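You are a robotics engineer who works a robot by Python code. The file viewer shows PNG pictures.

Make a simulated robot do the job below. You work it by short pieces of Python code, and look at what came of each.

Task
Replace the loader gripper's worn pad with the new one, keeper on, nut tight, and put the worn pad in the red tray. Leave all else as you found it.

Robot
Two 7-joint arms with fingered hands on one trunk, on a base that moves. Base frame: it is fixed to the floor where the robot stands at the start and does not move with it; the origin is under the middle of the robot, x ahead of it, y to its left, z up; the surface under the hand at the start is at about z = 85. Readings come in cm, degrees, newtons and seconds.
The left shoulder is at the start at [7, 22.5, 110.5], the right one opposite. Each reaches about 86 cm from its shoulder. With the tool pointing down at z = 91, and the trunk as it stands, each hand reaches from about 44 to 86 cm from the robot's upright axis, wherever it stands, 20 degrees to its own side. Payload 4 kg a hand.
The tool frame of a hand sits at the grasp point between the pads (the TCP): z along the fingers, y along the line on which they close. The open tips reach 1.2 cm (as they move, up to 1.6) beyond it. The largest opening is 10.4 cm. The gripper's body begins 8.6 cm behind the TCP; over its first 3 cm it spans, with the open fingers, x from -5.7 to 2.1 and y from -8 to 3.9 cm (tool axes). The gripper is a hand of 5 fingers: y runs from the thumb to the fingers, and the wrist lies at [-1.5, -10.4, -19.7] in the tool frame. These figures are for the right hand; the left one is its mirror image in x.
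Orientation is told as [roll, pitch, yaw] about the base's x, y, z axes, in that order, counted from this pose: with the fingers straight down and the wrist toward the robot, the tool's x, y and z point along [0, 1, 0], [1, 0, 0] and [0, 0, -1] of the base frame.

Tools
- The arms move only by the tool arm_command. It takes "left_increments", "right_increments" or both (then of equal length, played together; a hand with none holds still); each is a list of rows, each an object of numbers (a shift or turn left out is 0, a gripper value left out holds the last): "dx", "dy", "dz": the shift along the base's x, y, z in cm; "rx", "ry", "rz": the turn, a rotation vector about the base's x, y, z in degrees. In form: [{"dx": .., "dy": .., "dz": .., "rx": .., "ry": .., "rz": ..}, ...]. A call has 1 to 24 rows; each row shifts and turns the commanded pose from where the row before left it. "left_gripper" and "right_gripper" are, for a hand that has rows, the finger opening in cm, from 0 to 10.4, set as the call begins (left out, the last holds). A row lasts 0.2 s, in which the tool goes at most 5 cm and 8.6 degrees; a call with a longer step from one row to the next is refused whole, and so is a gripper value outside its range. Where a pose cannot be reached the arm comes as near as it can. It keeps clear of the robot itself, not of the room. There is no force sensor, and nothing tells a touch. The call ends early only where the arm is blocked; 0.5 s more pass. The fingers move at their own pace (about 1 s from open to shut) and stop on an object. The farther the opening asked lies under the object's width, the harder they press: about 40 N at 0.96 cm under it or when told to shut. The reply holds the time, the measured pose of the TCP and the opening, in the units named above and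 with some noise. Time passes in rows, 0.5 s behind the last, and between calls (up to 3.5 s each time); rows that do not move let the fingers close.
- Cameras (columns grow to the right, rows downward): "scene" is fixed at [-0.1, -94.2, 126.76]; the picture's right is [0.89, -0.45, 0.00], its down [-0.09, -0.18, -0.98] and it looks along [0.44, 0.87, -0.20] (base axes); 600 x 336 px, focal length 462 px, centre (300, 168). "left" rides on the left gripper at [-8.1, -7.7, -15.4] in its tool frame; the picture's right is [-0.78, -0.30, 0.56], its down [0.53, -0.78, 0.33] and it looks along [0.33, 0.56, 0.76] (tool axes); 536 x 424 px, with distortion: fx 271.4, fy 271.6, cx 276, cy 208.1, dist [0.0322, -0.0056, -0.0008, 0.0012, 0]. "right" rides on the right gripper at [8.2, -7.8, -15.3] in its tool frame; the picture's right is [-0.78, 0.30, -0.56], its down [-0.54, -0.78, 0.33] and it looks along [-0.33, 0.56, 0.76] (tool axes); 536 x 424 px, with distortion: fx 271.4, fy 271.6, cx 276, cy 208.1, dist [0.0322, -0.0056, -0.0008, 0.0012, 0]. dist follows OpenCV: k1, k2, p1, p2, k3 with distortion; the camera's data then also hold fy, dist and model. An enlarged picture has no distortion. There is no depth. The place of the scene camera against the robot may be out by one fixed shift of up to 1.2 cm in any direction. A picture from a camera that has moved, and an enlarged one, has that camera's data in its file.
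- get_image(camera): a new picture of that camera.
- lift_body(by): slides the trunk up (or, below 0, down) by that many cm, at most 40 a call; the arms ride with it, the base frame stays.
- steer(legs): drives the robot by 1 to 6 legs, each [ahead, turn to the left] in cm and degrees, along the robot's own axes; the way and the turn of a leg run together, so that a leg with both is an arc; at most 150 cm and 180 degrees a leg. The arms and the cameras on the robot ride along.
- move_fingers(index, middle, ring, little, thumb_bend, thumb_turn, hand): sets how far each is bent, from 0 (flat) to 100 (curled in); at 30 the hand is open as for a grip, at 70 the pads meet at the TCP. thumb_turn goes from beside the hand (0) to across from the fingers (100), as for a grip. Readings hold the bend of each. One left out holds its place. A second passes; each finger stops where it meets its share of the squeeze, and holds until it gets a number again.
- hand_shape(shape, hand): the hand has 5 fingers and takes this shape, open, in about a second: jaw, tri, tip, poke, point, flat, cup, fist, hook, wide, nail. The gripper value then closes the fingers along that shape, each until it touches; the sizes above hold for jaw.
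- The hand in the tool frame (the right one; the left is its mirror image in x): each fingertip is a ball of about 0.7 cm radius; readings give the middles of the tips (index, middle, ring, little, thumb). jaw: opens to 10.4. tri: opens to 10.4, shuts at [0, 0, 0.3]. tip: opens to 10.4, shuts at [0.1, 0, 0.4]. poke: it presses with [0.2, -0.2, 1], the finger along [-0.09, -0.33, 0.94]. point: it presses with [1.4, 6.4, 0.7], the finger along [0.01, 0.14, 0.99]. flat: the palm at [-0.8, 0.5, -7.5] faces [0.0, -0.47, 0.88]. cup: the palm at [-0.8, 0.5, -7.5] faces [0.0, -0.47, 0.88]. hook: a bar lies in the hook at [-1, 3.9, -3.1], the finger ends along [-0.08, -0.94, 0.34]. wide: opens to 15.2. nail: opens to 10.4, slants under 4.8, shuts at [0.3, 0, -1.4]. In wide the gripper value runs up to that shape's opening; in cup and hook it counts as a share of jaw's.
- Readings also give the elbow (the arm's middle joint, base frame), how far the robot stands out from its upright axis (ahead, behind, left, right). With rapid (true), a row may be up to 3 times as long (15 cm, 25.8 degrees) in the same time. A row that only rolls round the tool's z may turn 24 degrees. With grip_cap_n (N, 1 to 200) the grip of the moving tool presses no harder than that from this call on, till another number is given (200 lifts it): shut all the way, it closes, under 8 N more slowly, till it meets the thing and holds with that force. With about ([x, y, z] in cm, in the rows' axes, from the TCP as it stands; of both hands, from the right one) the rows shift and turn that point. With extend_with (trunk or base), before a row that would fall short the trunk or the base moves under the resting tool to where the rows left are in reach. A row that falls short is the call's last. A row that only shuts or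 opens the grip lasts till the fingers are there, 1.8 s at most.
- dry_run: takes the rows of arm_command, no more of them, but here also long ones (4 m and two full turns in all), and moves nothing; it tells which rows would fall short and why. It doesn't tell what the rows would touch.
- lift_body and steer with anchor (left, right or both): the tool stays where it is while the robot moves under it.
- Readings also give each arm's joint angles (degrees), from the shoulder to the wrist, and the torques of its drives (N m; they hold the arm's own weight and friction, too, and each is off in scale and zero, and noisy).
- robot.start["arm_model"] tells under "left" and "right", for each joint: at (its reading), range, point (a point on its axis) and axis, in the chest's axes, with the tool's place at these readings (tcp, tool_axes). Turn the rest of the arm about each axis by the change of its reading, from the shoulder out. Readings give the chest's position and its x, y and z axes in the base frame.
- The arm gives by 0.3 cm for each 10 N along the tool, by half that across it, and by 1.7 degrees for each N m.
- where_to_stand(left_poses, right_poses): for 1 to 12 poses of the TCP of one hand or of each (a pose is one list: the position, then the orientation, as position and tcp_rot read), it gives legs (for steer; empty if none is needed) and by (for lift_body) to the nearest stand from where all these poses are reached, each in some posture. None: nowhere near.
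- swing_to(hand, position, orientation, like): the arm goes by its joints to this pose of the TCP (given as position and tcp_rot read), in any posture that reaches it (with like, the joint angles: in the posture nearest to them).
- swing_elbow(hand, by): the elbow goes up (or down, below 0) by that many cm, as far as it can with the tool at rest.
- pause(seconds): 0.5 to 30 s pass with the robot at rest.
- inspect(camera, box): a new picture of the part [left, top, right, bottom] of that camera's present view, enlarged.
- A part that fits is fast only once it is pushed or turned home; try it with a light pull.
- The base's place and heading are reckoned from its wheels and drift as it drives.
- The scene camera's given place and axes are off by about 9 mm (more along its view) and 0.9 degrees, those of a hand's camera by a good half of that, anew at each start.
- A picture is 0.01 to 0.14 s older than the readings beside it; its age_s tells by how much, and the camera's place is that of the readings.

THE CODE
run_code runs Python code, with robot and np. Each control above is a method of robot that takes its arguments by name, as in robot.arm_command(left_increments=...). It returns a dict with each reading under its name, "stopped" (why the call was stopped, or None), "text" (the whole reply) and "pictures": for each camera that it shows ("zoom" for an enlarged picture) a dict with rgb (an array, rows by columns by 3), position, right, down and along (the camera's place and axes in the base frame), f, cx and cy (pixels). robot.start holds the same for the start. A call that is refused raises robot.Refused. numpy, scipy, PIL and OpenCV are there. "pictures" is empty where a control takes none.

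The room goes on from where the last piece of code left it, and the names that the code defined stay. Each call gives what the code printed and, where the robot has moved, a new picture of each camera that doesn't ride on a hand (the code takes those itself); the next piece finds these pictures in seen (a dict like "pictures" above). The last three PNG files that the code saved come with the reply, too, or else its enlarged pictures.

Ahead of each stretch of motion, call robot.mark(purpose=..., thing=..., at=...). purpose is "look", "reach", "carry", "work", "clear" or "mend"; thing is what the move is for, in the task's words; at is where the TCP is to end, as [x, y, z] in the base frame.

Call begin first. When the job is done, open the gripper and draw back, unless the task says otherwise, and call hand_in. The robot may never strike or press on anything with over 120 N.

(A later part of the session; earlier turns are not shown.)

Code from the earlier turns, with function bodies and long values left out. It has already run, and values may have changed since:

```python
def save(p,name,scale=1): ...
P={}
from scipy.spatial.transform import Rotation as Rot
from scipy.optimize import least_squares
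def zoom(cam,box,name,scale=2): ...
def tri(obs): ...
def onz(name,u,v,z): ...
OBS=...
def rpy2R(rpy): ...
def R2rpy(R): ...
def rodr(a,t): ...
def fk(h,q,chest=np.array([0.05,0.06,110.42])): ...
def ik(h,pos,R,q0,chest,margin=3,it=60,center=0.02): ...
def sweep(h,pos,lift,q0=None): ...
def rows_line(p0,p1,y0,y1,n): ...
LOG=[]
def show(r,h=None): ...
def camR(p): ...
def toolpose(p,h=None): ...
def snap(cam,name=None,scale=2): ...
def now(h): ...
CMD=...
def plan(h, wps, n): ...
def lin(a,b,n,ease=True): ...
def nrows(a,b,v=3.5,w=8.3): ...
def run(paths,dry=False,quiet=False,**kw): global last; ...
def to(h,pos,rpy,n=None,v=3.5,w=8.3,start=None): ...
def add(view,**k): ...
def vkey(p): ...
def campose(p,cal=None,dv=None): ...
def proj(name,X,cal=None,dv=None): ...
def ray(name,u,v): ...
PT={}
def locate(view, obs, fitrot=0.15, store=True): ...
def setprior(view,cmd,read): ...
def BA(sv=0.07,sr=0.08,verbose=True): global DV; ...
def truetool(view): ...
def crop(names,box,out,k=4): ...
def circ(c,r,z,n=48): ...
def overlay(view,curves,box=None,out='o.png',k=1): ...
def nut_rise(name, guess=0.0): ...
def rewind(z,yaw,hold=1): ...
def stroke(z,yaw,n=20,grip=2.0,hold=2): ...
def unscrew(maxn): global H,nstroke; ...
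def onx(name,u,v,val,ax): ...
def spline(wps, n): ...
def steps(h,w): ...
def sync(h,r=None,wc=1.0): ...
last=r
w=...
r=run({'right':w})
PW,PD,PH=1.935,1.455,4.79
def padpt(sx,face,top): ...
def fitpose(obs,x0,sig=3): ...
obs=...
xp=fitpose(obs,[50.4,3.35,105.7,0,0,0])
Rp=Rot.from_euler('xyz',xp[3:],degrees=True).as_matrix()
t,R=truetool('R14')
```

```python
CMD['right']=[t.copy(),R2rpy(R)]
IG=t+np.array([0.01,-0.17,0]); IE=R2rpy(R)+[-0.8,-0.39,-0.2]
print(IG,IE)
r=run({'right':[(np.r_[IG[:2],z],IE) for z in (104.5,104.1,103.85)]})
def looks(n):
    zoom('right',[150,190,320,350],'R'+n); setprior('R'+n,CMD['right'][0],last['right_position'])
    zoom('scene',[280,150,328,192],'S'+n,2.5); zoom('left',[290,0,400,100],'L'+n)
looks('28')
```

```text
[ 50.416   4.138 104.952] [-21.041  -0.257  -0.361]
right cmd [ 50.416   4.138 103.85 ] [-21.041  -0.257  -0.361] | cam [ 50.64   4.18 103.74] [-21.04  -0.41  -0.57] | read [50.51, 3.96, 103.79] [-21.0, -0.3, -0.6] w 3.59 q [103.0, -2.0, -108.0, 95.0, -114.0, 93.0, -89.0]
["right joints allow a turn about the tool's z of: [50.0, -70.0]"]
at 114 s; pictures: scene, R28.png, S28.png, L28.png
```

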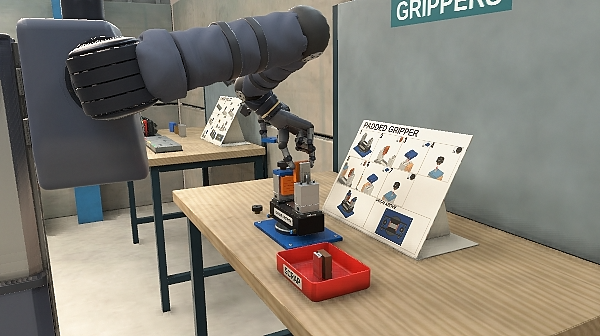

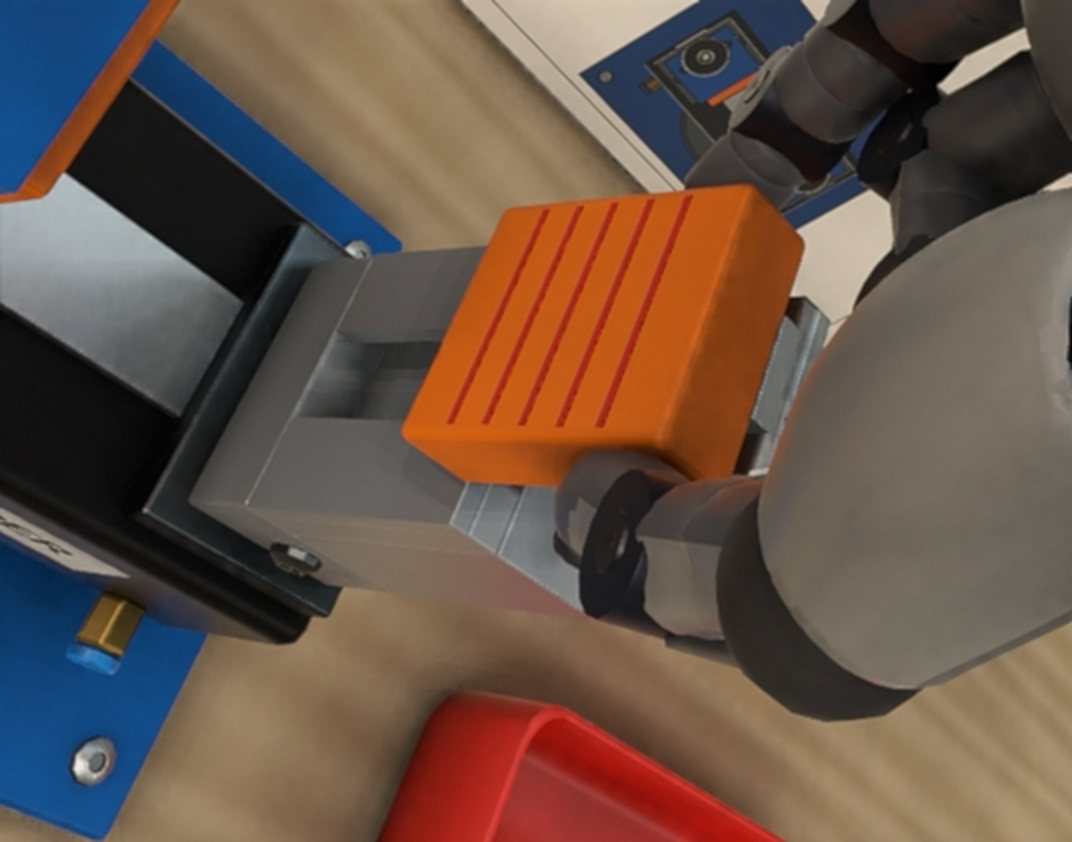

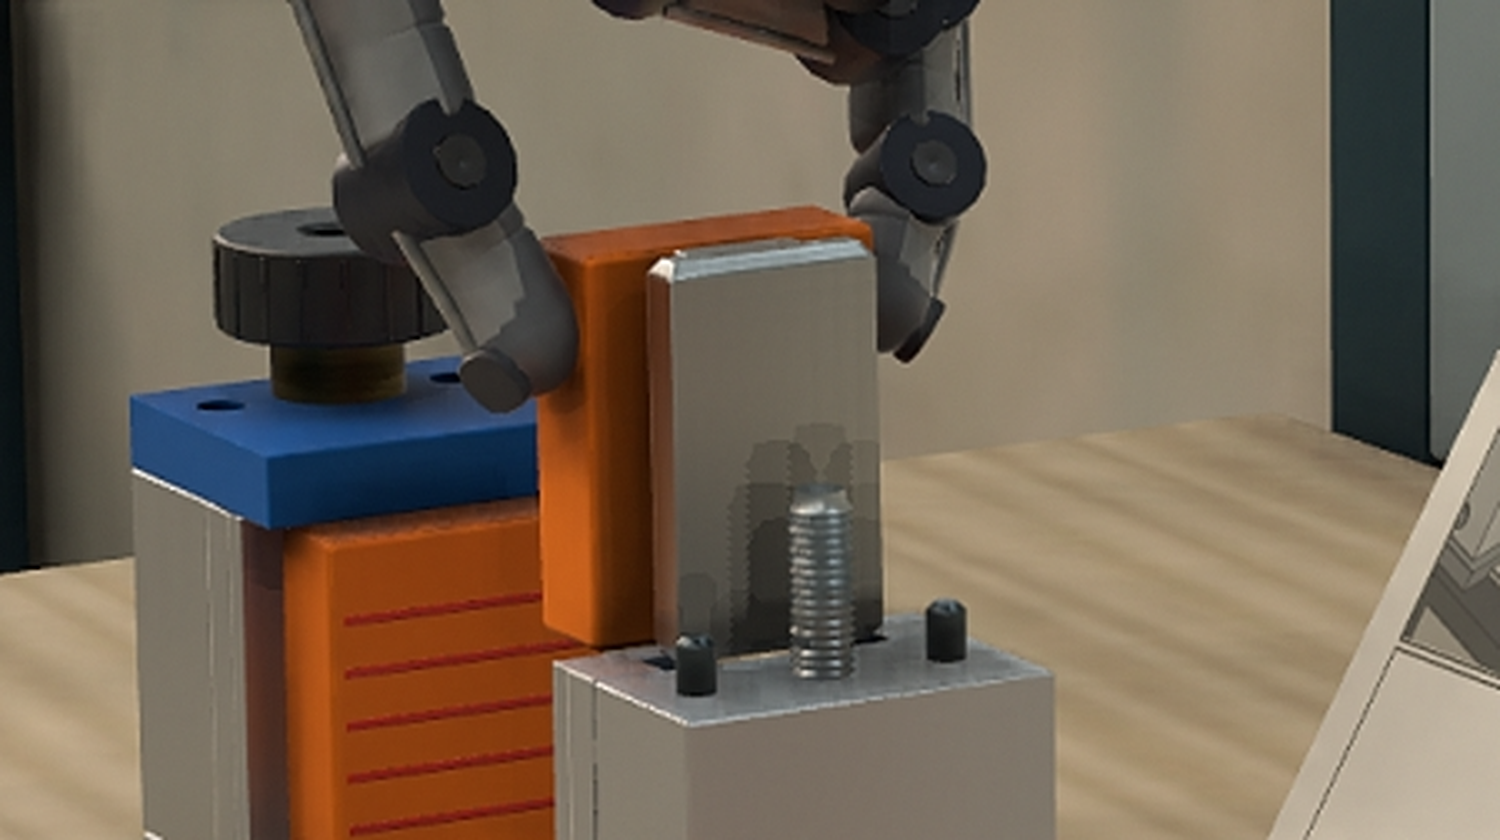

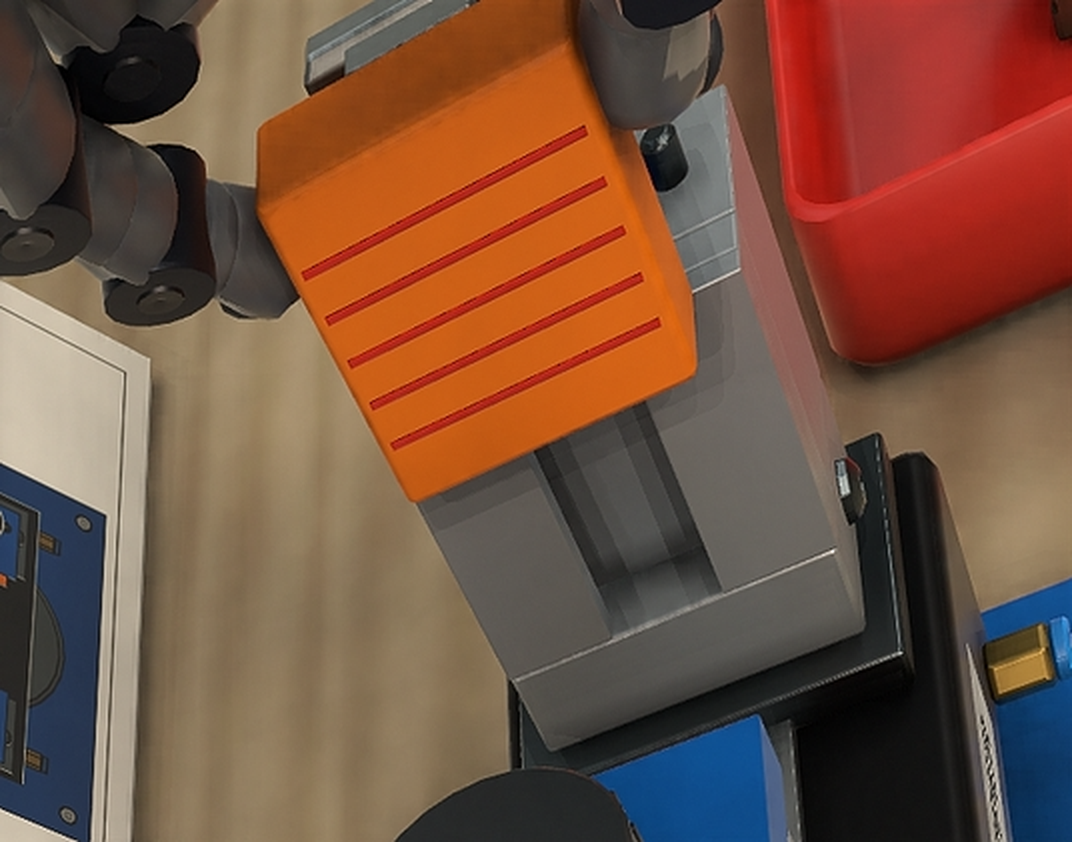

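```python
for k in ('position','right','down','along'): P['L28'][k]=P['L19'][k]
obs=[('S28',padpt(-1,0,1),(585,260)),('S28',padpt(1,1,1),(816,206)),('S28',padpt(1,0,1),(872,225)),('S28',padpt(-1,0,0),(596,646)),('S28',padpt(-1,1,0),(543,623)),
('L28',padpt(-1,1,0),(696,372)),('L28',padpt(1,1,0),(413,502)),('L28',padpt(1,1,1),(258,210)),('L28',padpt(1,0,1),(259,128))]
obs0=[('S27',padpt(-1,0,1),(572,165)),('S27',padpt(1,1,1),(804,114)),('S27',padpt(1,0,1),(859,133)),('S27',padpt(-1,0,0),(578,551)),('S27',padpt(-1,1,0),(525,528)),
('L27',padpt(-1,1,0),(677,311)),('L27',padpt(1,1,0),(387,447)),('L27',padpt(1,1,1),(219,134)),('L27',padpt(1,0,1),(220,51))]
for o in (obs0,obs):
    x=fitpose(o,xp); Rp=Rot.from_euler('xyz',x[3:],degrees=True).as_matrix(); print('bottom back centre',x[:3]+Rp@[0,0,-PH])
```

```text
pose [ 50.429   3.515 105.72    0.623   0.276  -0.572] sd [0.016 0.029 0.015 0.558 0.251 0.609] res [1, -1, -1, 2, -2, 2, -1, 0, 0, -2, -3, -2, -3, 0, 0, 0, 3, 1]
bottom back centre [ 50.406   3.567 100.93 ]
pose [ 50.501   3.35  104.582  -0.266  -0.031  -0.215] sd [0.016 0.029 0.015 0.558 0.254 0.612] res [2, 0, -2, 2, -2, 2, -1, 0, 0, -1, -2, 0, -1, -1, 0, 0, 0, -1]
bottom back centre [50.504  3.327 99.792]
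at 114 s; pictures: none, as the robot has not moved
```

```python
IG=IG+[-0.07,0.01,0]
robot.mark(purpose='work',thing='new pad',at=[50.42,4.15,98.8])
r=run({'right':[(np.r_[IG[:2],z],IE) for z in (103.75,103.45,103.05,102.6)]})
print(r['right_fingertips'],r['right_joint torques'],LOG[-2]['right_joint torques'])
looks('29')
```

```text
right cmd [ 50.346   4.148 102.6  ] [-21.041  -0.257  -0.361] | cam [ 50.42   4.18 102.56] [-20.96  -0.48  -0.59] | read [50.38, 4.2, 102.43] [-20.8, -0.3, -0.6] w 3.59 q [101.0, -2.0, -108.0, 95.0, -116.0, 93.0, -88.0]
["right joints allow a turn about the tool's z of: [60.0, -70.0]"]
[[0.0, 2.43, 0.41], [-0.9, -0.17, -5.88], [-2.57, -0.43, -6.6], [-3.65, -0.52, -6.97], [0.02, -2.51, 0.28]] [16.34, 0.72, 6.37, -1.48, -0.91, 0.79, 0.2] [16.46, 0.95, 6.03, -1.63, -0.97, 0.62, 0.26]
at 115 s; pictures: scene, R29.png, S29.png, L29.png
```

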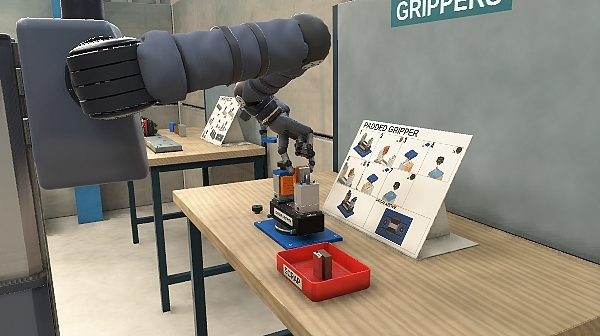

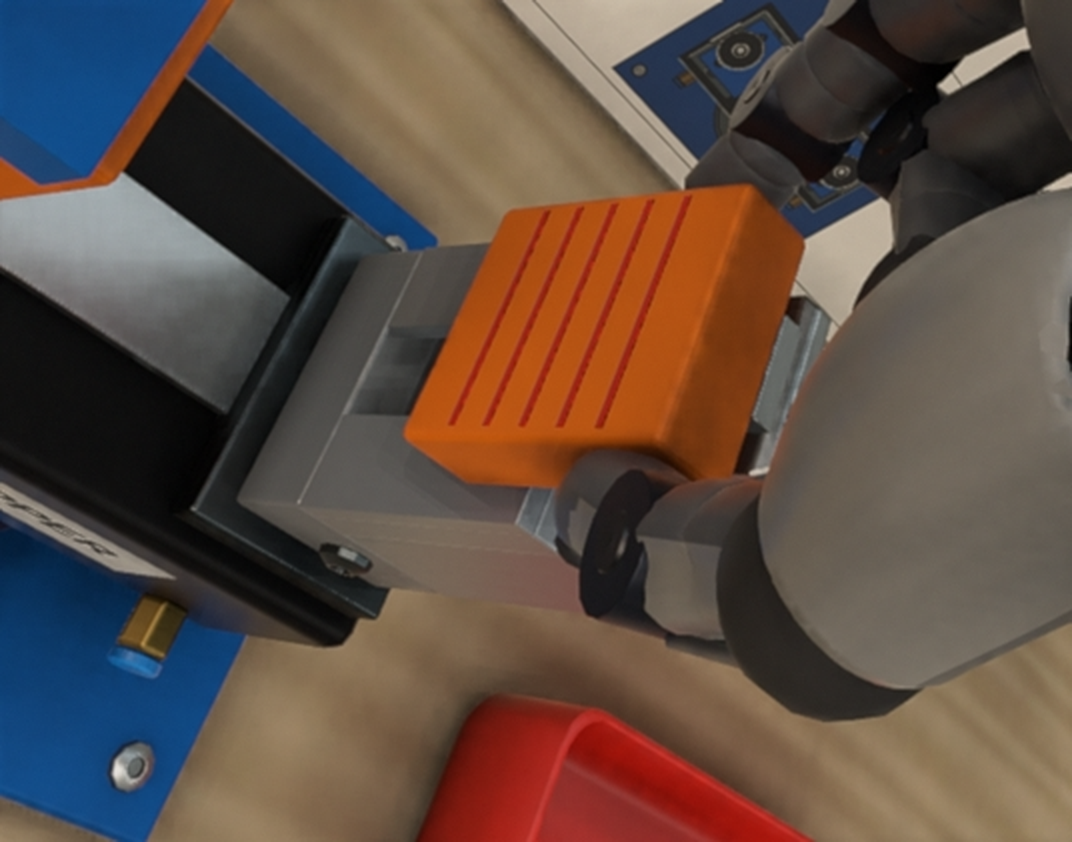

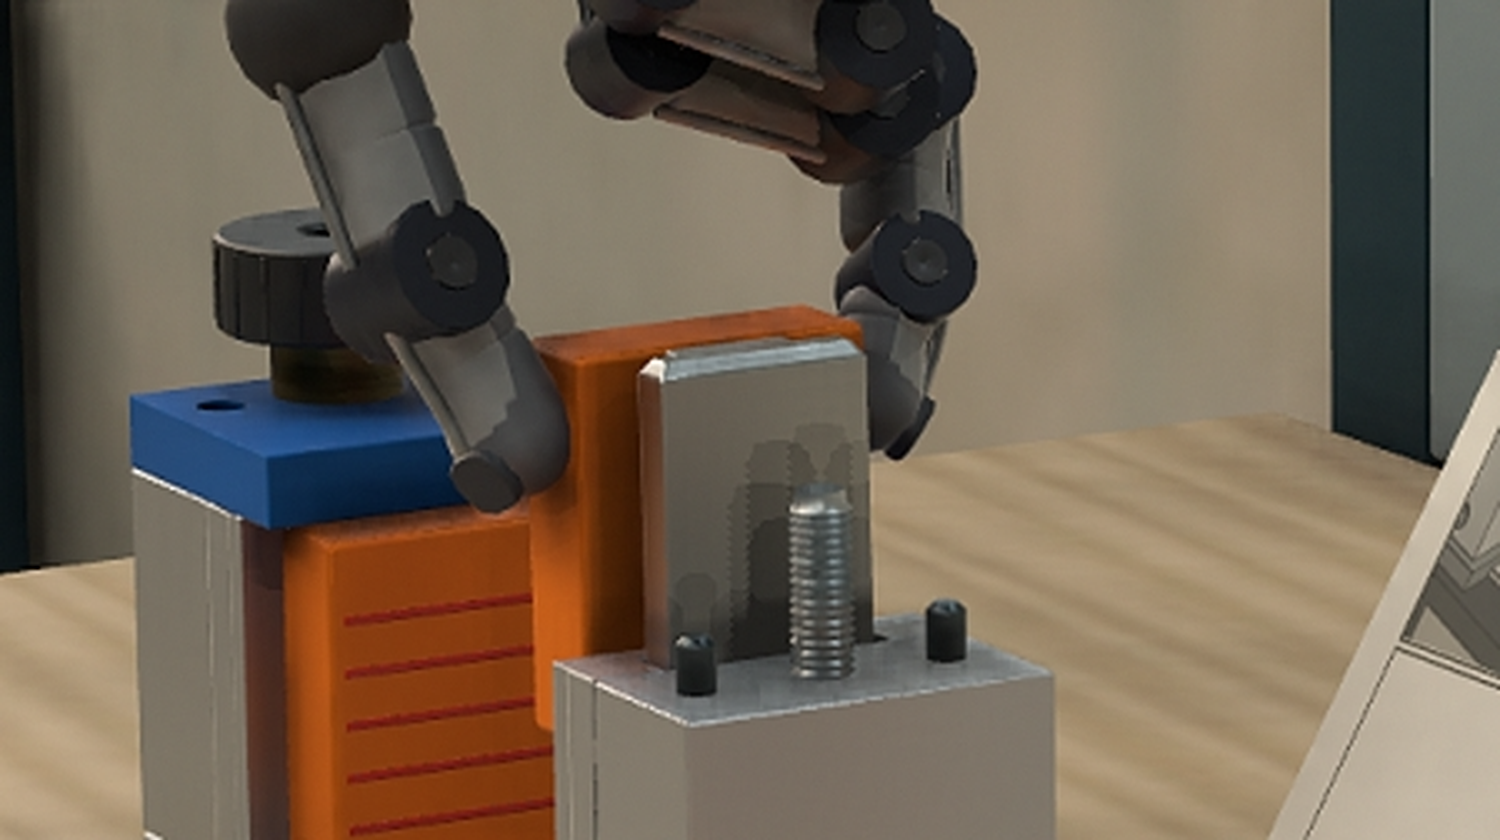

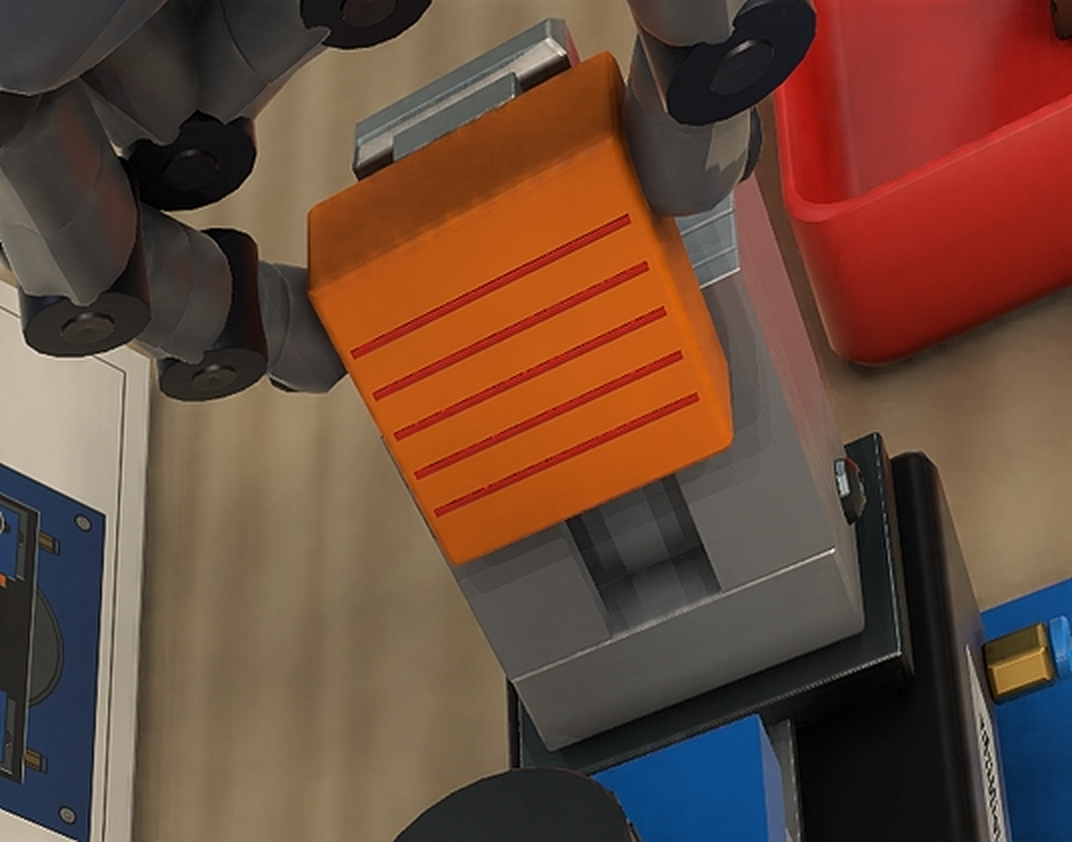

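```python
IG=IG+[0.02,0,0]
r=run({'right':[(np.r_[IG[:2],z],IE) for z in (102.1,101.3,100.5,99.8,99.2,98.85,98.6)]})
print(r['right_fingertips'],r['right_joint torques'],LOG[-2]['right_joint torques'])
looks('30')
```

```text
right cmd [50.366  4.148 98.6  ] [-21.041  -0.257  -0.361] | cam [50.62  4.14 98.86] [-21.01  -0.5   -0.48] | read [50.51, 4.14, 98.72] [-20.8, -0.3, -0.6] w 3.59 q [95.0, -2.0, -108.0, 93.0, -122.0, 94.0, -88.0]
["right joints allow a turn about the tool's z of: [60.0, -70.0]"]
[[0.0, 2.43, 0.41], [-0.9, -0.17, -5.88], [-2.57, -0.43, -6.6], [-3.65, -0.52, -6.97], [0.02, -2.51, 0.28]] [15.26, -0.09, 5.82, -1.09, -0.94, 0.41, 0.28] [16.34, 0.72, 6.37, -1.48, -0.91, 0.79, 0.2]
at 117 s; pictures: scene, R30.png, S30.png, L30.png
```

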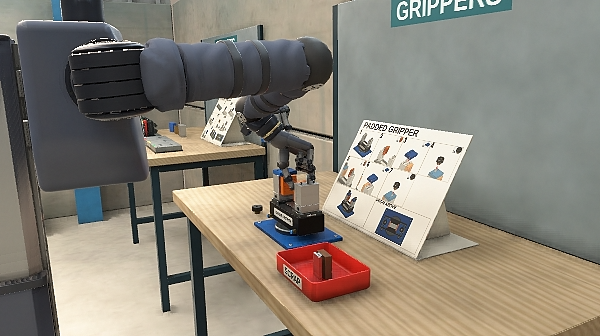

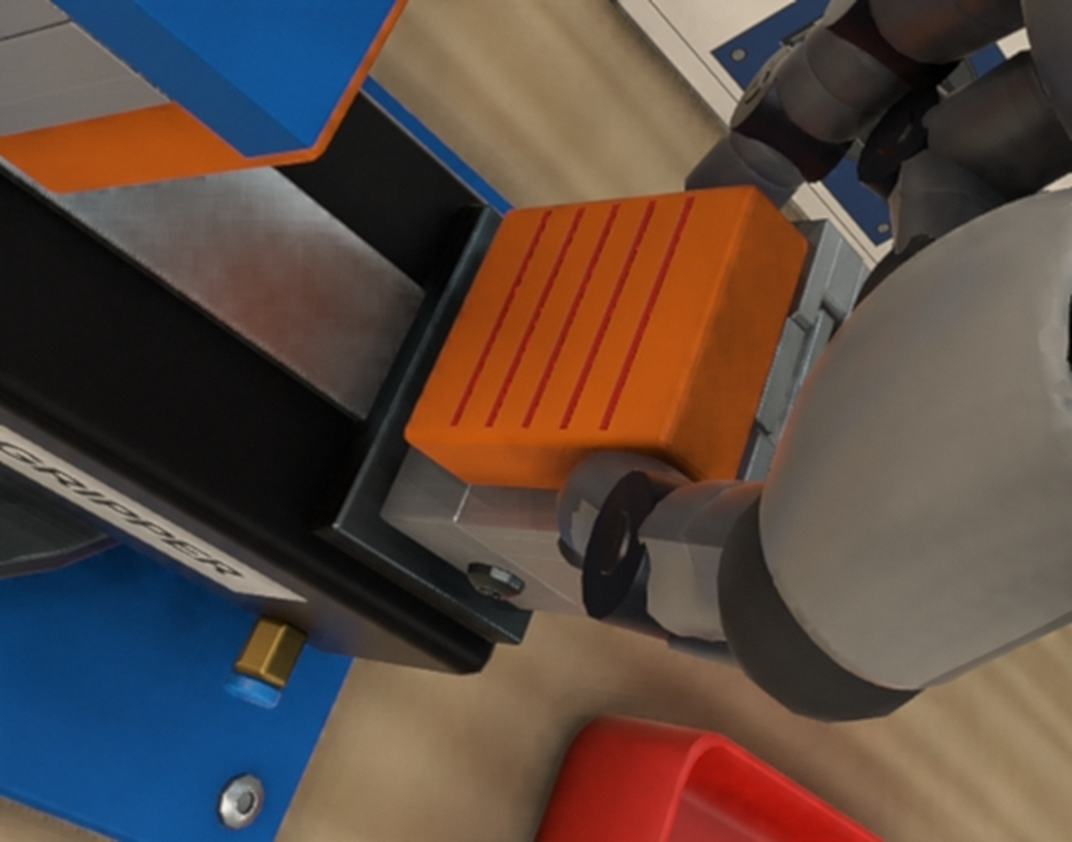

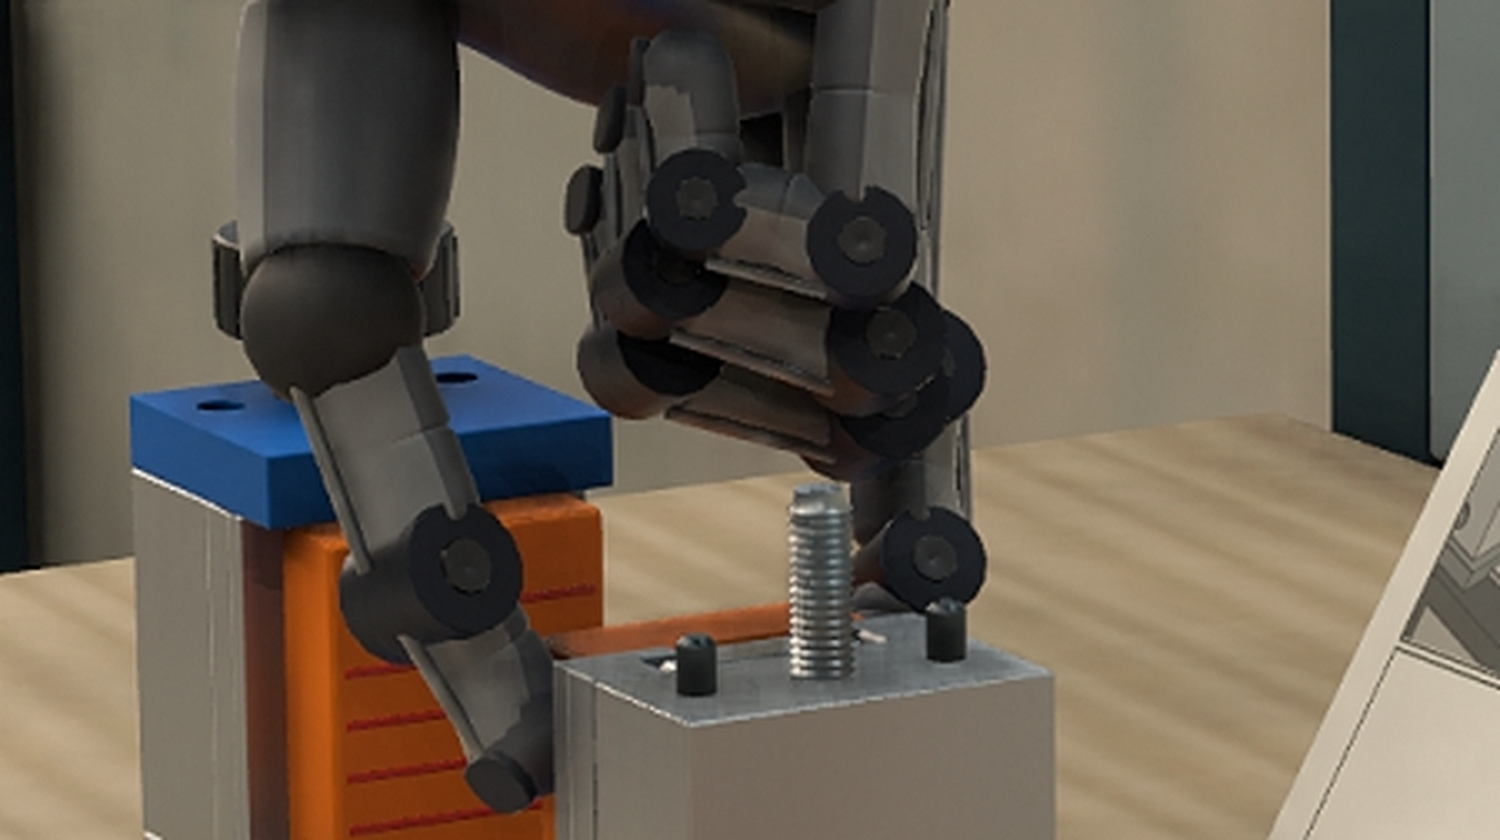

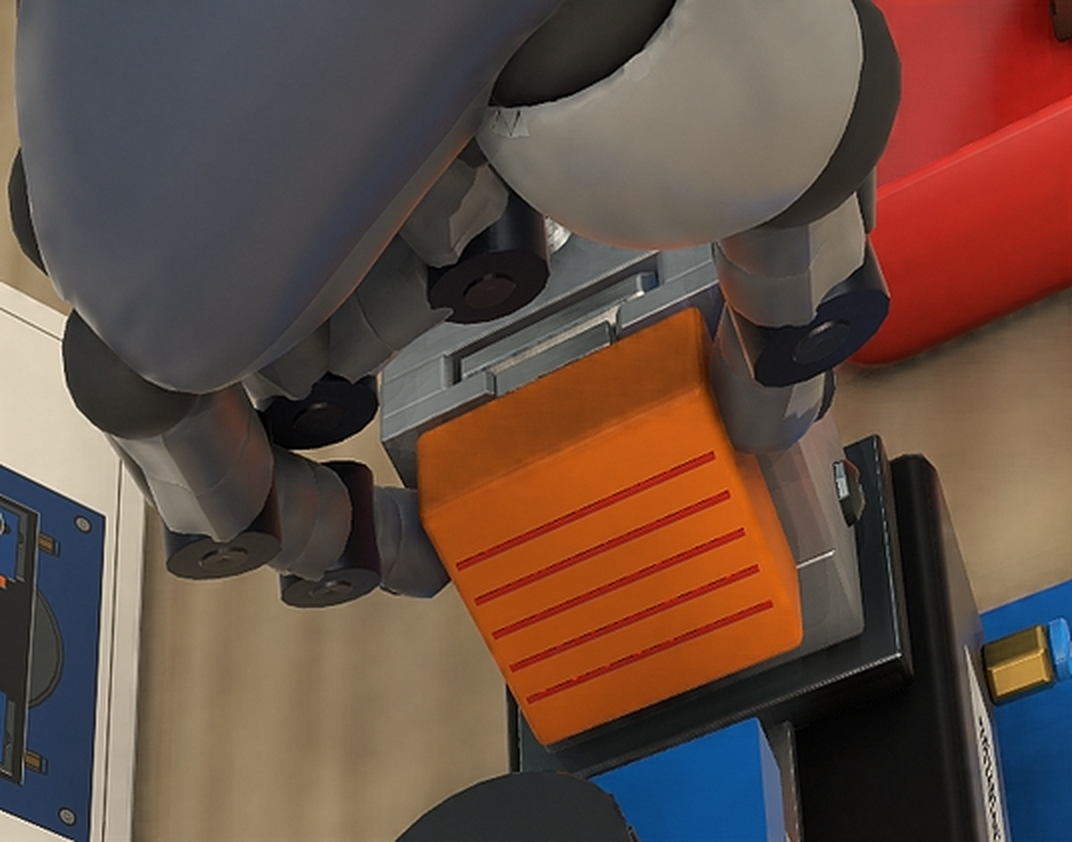

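```python
robot.mark(purpose='clear',thing='new pad',at=[49.2,-24,116])
r=run({'right':[(np.r_[IG[:2],z],IE) for z in (98.7,98.85,99.6,101.5,104,106)]},right_gripper=5.8)
sync('left')
robot.mark(purpose='carry',thing='keeper',at=[50.5,1.9,100.5])
wr=spline([CMD['right'],([50.2,0,109.5],[-17,0,0]),([49.2,-24,116],[0,0,0])],10)
wl=spline([CMD['left'],([52.5,19,107.5],[0,0,-42]),([50.6,5,106.5],[0,0,-8]),([50.5,1.9,103.6],[-0.2,0,-0.1])],13)
print(steps('right',wr),steps('left',wl))
r=run({'left':wl,'right':wr})
zoom('scene',[280,150,328,192],'S31',2.5); zoom('left',[215,180,385,340],'L31'); setprior('L31',CMD['left'][0],r['left_position'])
```

```text
right cmd [ 50.366   4.148 106.   ] [-21.041  -0.257  -0.361] | cam [ 50.57   4.08 105.91] [-21.02  -0.47  -0.53] | read [50.52, 4.15, 105.94] [-20.8, -0.3, -0.5] w 5.75 q [102.0, -0.0, -102.0, 95.0, -116.0, 98.0, -92.0]
["right joints allow a turn about the tool's z of: [50.0, -70.0]"]
sync left [array([ 53.965,  29.072, 106.947]), array([ -0.073,   0.06 , -64.92 ])]
(np.float64(3.647326561142935), np.float64(2.5113565431502445)) (np.float64(2.5009069965196913), np.float64(5.9391606255138365))
left cmd [ 50.5   1.9 103.6] [-0.2  0.  -0.1] | cam [ 50.46   2.06 103.82] [ 0.12  0.12 -0.34] | read [50.56, 2.07, 103.58] [0.0, 0.1, -0.3] w 4.23 q [104.0, 22.0, -109.0, 114.0, 58.0, -75.0, 100.0]
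right cmd [ 49.2 -24.  116. ] [0. 0. 0.] | cam [ 49.21 -24.07 116.05] [ 0.04 -0.04 -0.25] | read [49.23, -24.03, 115.92] [0.0, -0.1, -0.3] w 5.75 q [108.0, 64.0, -90.0, 124.0, -107.0, 80.0, -118.0]
["left joints allow a turn about the tool's z of: [230.0, -100.0]", "right joints allow a turn about the tool's z of: [310.0, -40.0]"]
at 121 s; pictures: scene, S31.png, L31.png
```

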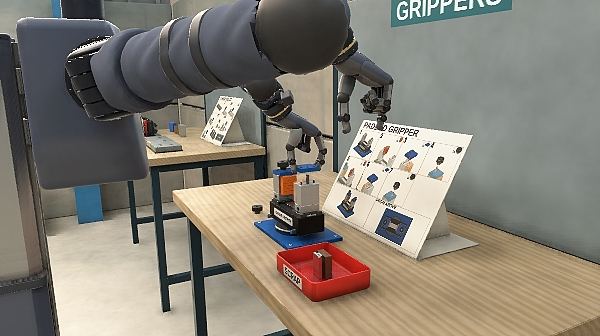

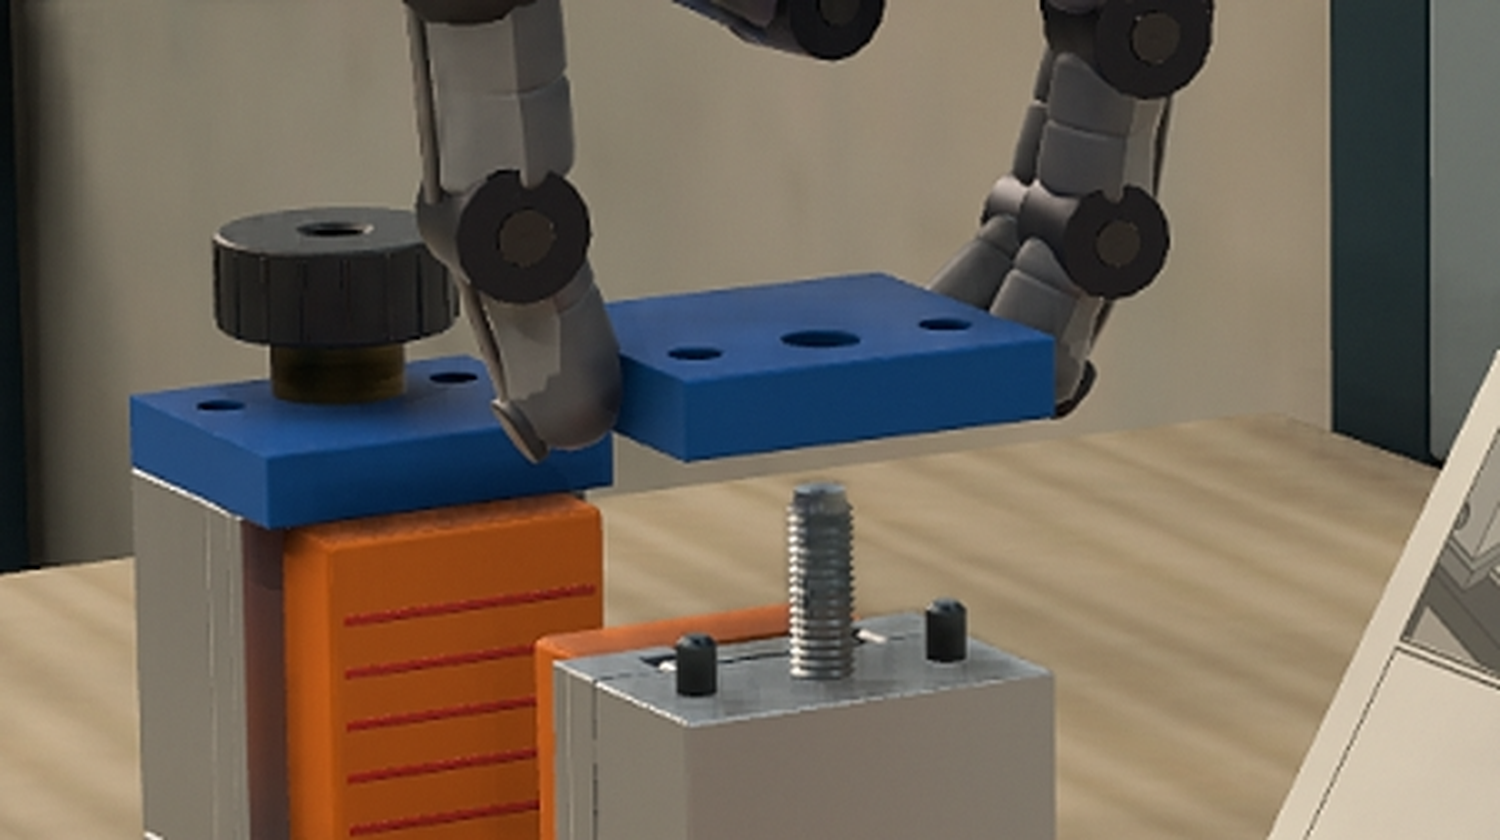

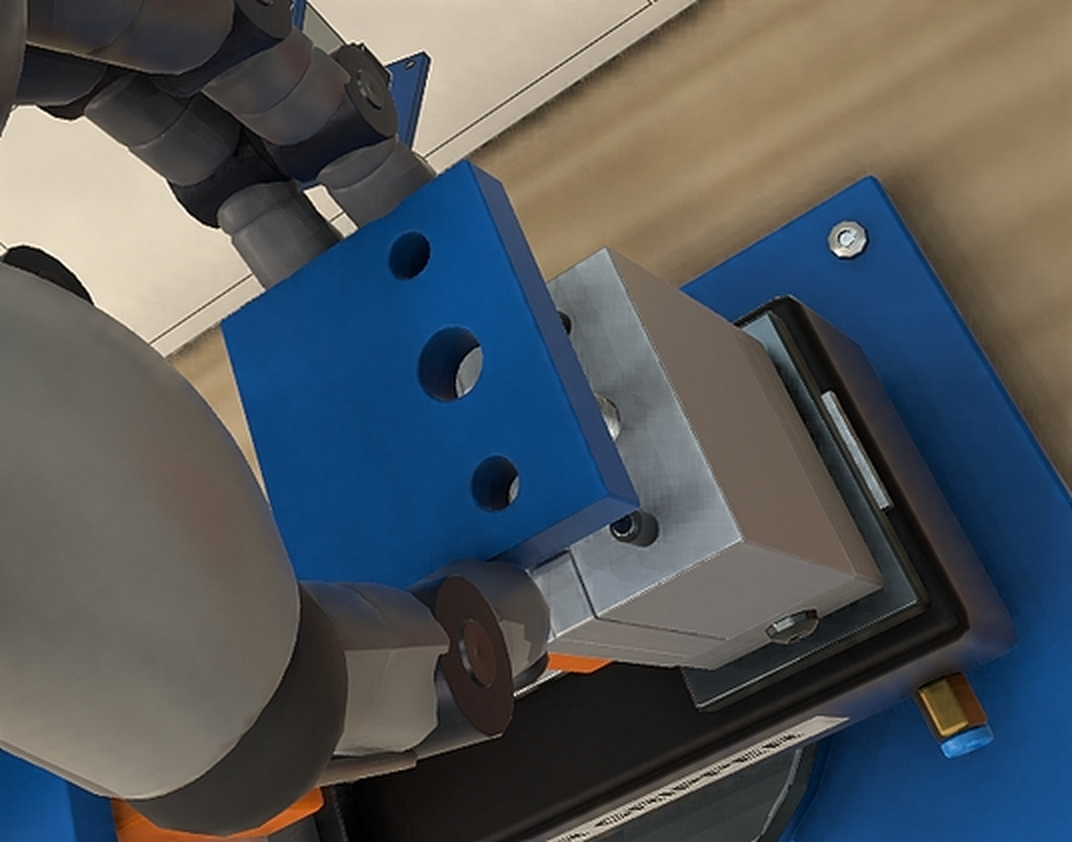

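```python
add('L31',jA=(741,541),jB=(606,247),s2=(847,239),p1=(622,527))
BA(verbose=False)
print([(k,np.round(proj(v,PT[k])-[a,b],1).tolist()) for k in OBS for v,a,b in OBS[k] if v in('L31',)])
K0=(PT['pin1']+PT['pin2'])/2; print('K0',K0,'stud',PT['stud'],PT['p1'],PT['p2'])
km=lambda n:(PT[n]-K0) if n!='h' else np.zeros(3)
obs=[('S31',km('kA'),(685,379)),('S31',km('kB'),(1053,336)),('S31',km('kD'),(880,273)),('S31',km('pin1'),(694,354)),('S31',km('pin2'),(945,324)),('S31',km('h'),(820,339)),
('L31',km('kB'),(468,160)),('L31',km('kD'),(220,322)),('L31',km('kA'),(607,497)),('L31',km('pin2'),(409,255)),('L31',km('pin1'),(495,483)),('L31',km('h'),(450,364))]
xk=fitpose(obs,np.r_[K0+[0,0,3],0,0,0],2)
t,R=truetool('L31'); print(t,R2rpy(R))
```

```text
cost 66.86307849650481
{'left': array([-0.11 ,  0.027, -0.065, -0.449,  0.875, -0.027]), 'right': array([ 0.88 ,  0.073, -0.815, -0.269,  0.438, -0.27 ]), 'scene': array([ 0.127,  0.613, -0.228, -0.22 ,  0.081,  1.007])}
[('s2', [-0.2, 0.1]), ('jA', [1.2, -0.0]), ('jB', [-0.5, -0.1]), ('p1', [0.1, -0.6])]
K0 [ 50.405   0.932 100.703] stud [ 50.408   0.924 101.991] [ 48.693   0.936 100.378] [ 52.094   0.908 100.363]
pose [ 50.472   0.947 103.832   0.73    0.171  -0.163] sd [0.011 0.014 0.012 0.38  0.293 0.2  ] res [0, 1, 2, 1, 0, 0, 1, -1, 1, -1, 1, -1, 0, 0, 1, 1, -1, 0, 0, 0, 0, 4, 0, 1]
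[ 50.53    1.916 103.651] [ 0.092  0.112 -0.346]
at 121 s; pictures: none, as the robot has not moved
```

```python
CMD['left']=[t.copy(),R2rpy(R)]
KP=t[:2]+[-0.065,-0.02]; KE=R2rpy(R)+[-0.5,-0.12,0.1]
r=run({'left':[(np.r_[KP,z],KE) for z in (103.35,102.9,102.4,101.9,101.4)]})
print(r['left_joint torques'],LOG[-2]['left_joint torques'])
zoom('scene',[280,150,328,192],'S32',2.5); zoom('left',[215,180,385,340],'L32')
```

```text
left cmd [ 50.465   1.896 101.4  ] [-0.408 -0.008 -0.246] | cam [ 50.54   1.92 101.46] [-0.64 -0.06 -0.36] | read [50.51, 1.87, 101.3] [-0.6, -0.1, -0.5] w 4.23 q [101.0, 22.0, -111.0, 114.0, 54.0, -74.0, 102.0]
["left joints allow a turn about the tool's z of: [60.0, -100.0]"]
[10.25, 0.28, 6.25, 0.19, -0.72, -0.1, 0.24] [10.43, 0.59, 6.31, -0.14, -0.72, -0.05, 0.15]
at 123 s; pictures: scene, S32.png, L32.png
```

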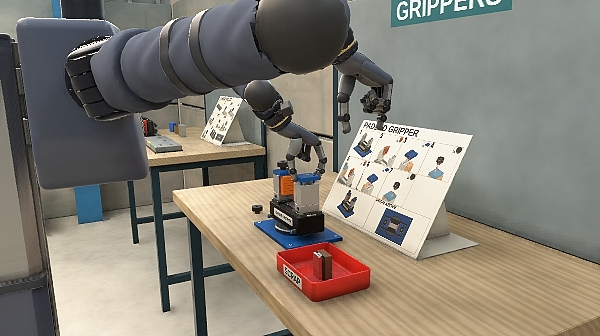

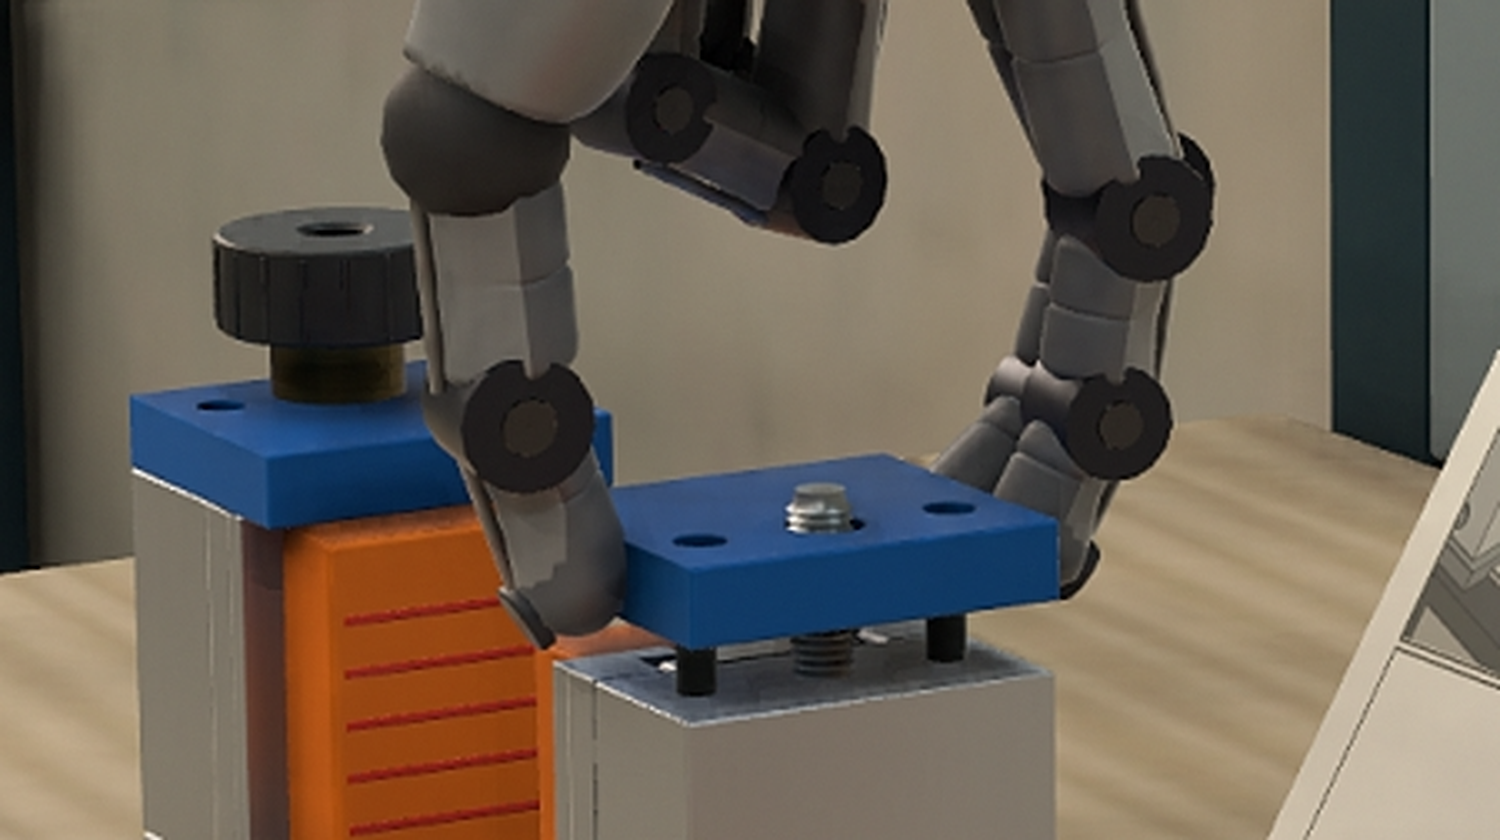

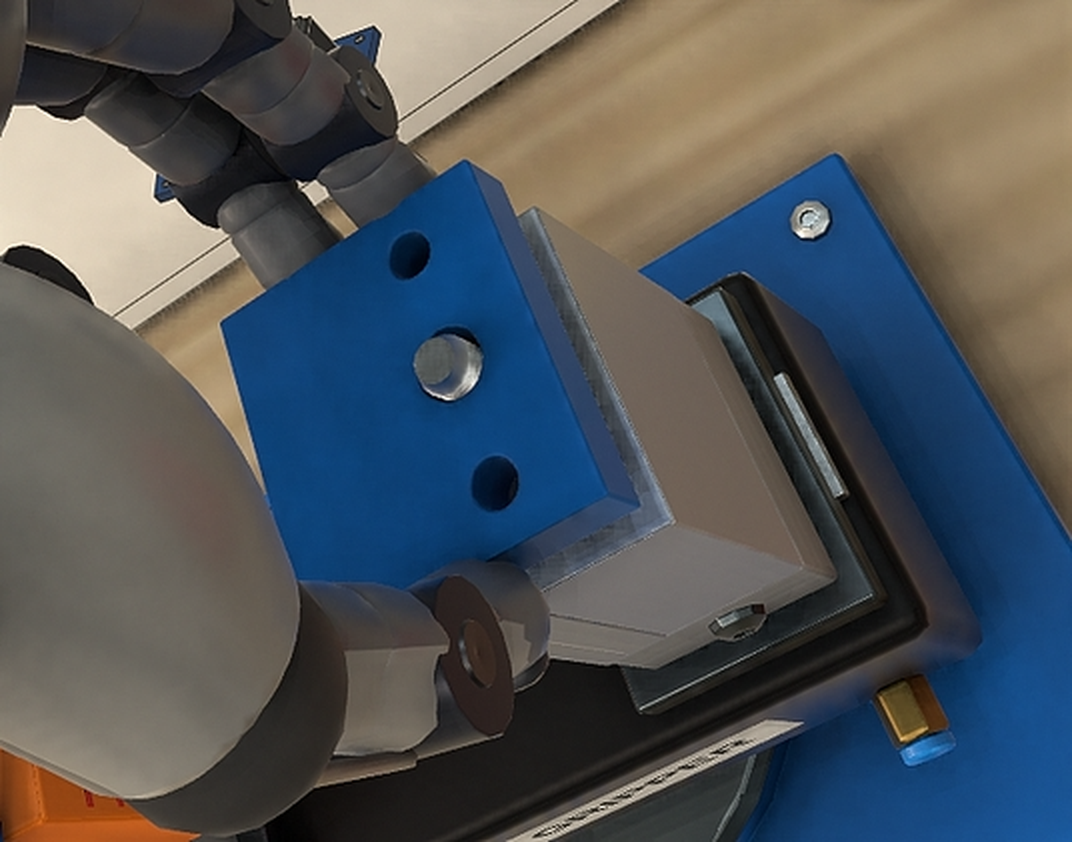

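```python
KP=KP+[-0.06,0]; KE=KE+[0.15,0,0.1]
r=run({'left':[(np.r_[KP,z],KE) for z in (101.2,100.9,100.6,100.35)]})
print(r['left_joint torques'],LOG[-2]['left_joint torques'])
zoom('scene',[280,150,328,192],'S33',2.5); zoom('left',[215,180,385,340],'L33')
print(proj('S33',PT['kA']),proj('S33',PT['kB']))
```

```text
left cmd [ 50.405   1.896 100.35 ] [-0.258 -0.008 -0.146] | cam [ 50.34   2.   100.63] [-0.7  -0.19 -0.4 ] | read [50.4, 1.86, 100.33] [-0.7, -0.2, -0.4] w 4.23 q [100.0, 22.0, -111.0, 114.0, 53.0, -74.0, 102.0]
["left joints allow a turn about the tool's z of: [60.0, -100.0]"]
[9.36, 0.02, 5.42, 0.28, -0.56, -0.05, 0.2] [10.25, 0.28, 6.25, 0.19, -0.72, -0.1, 0.24]
[685.909 640.063] [1052.691  590.671]
at 124 s; pictures: scene, S33.png, L33.png
```

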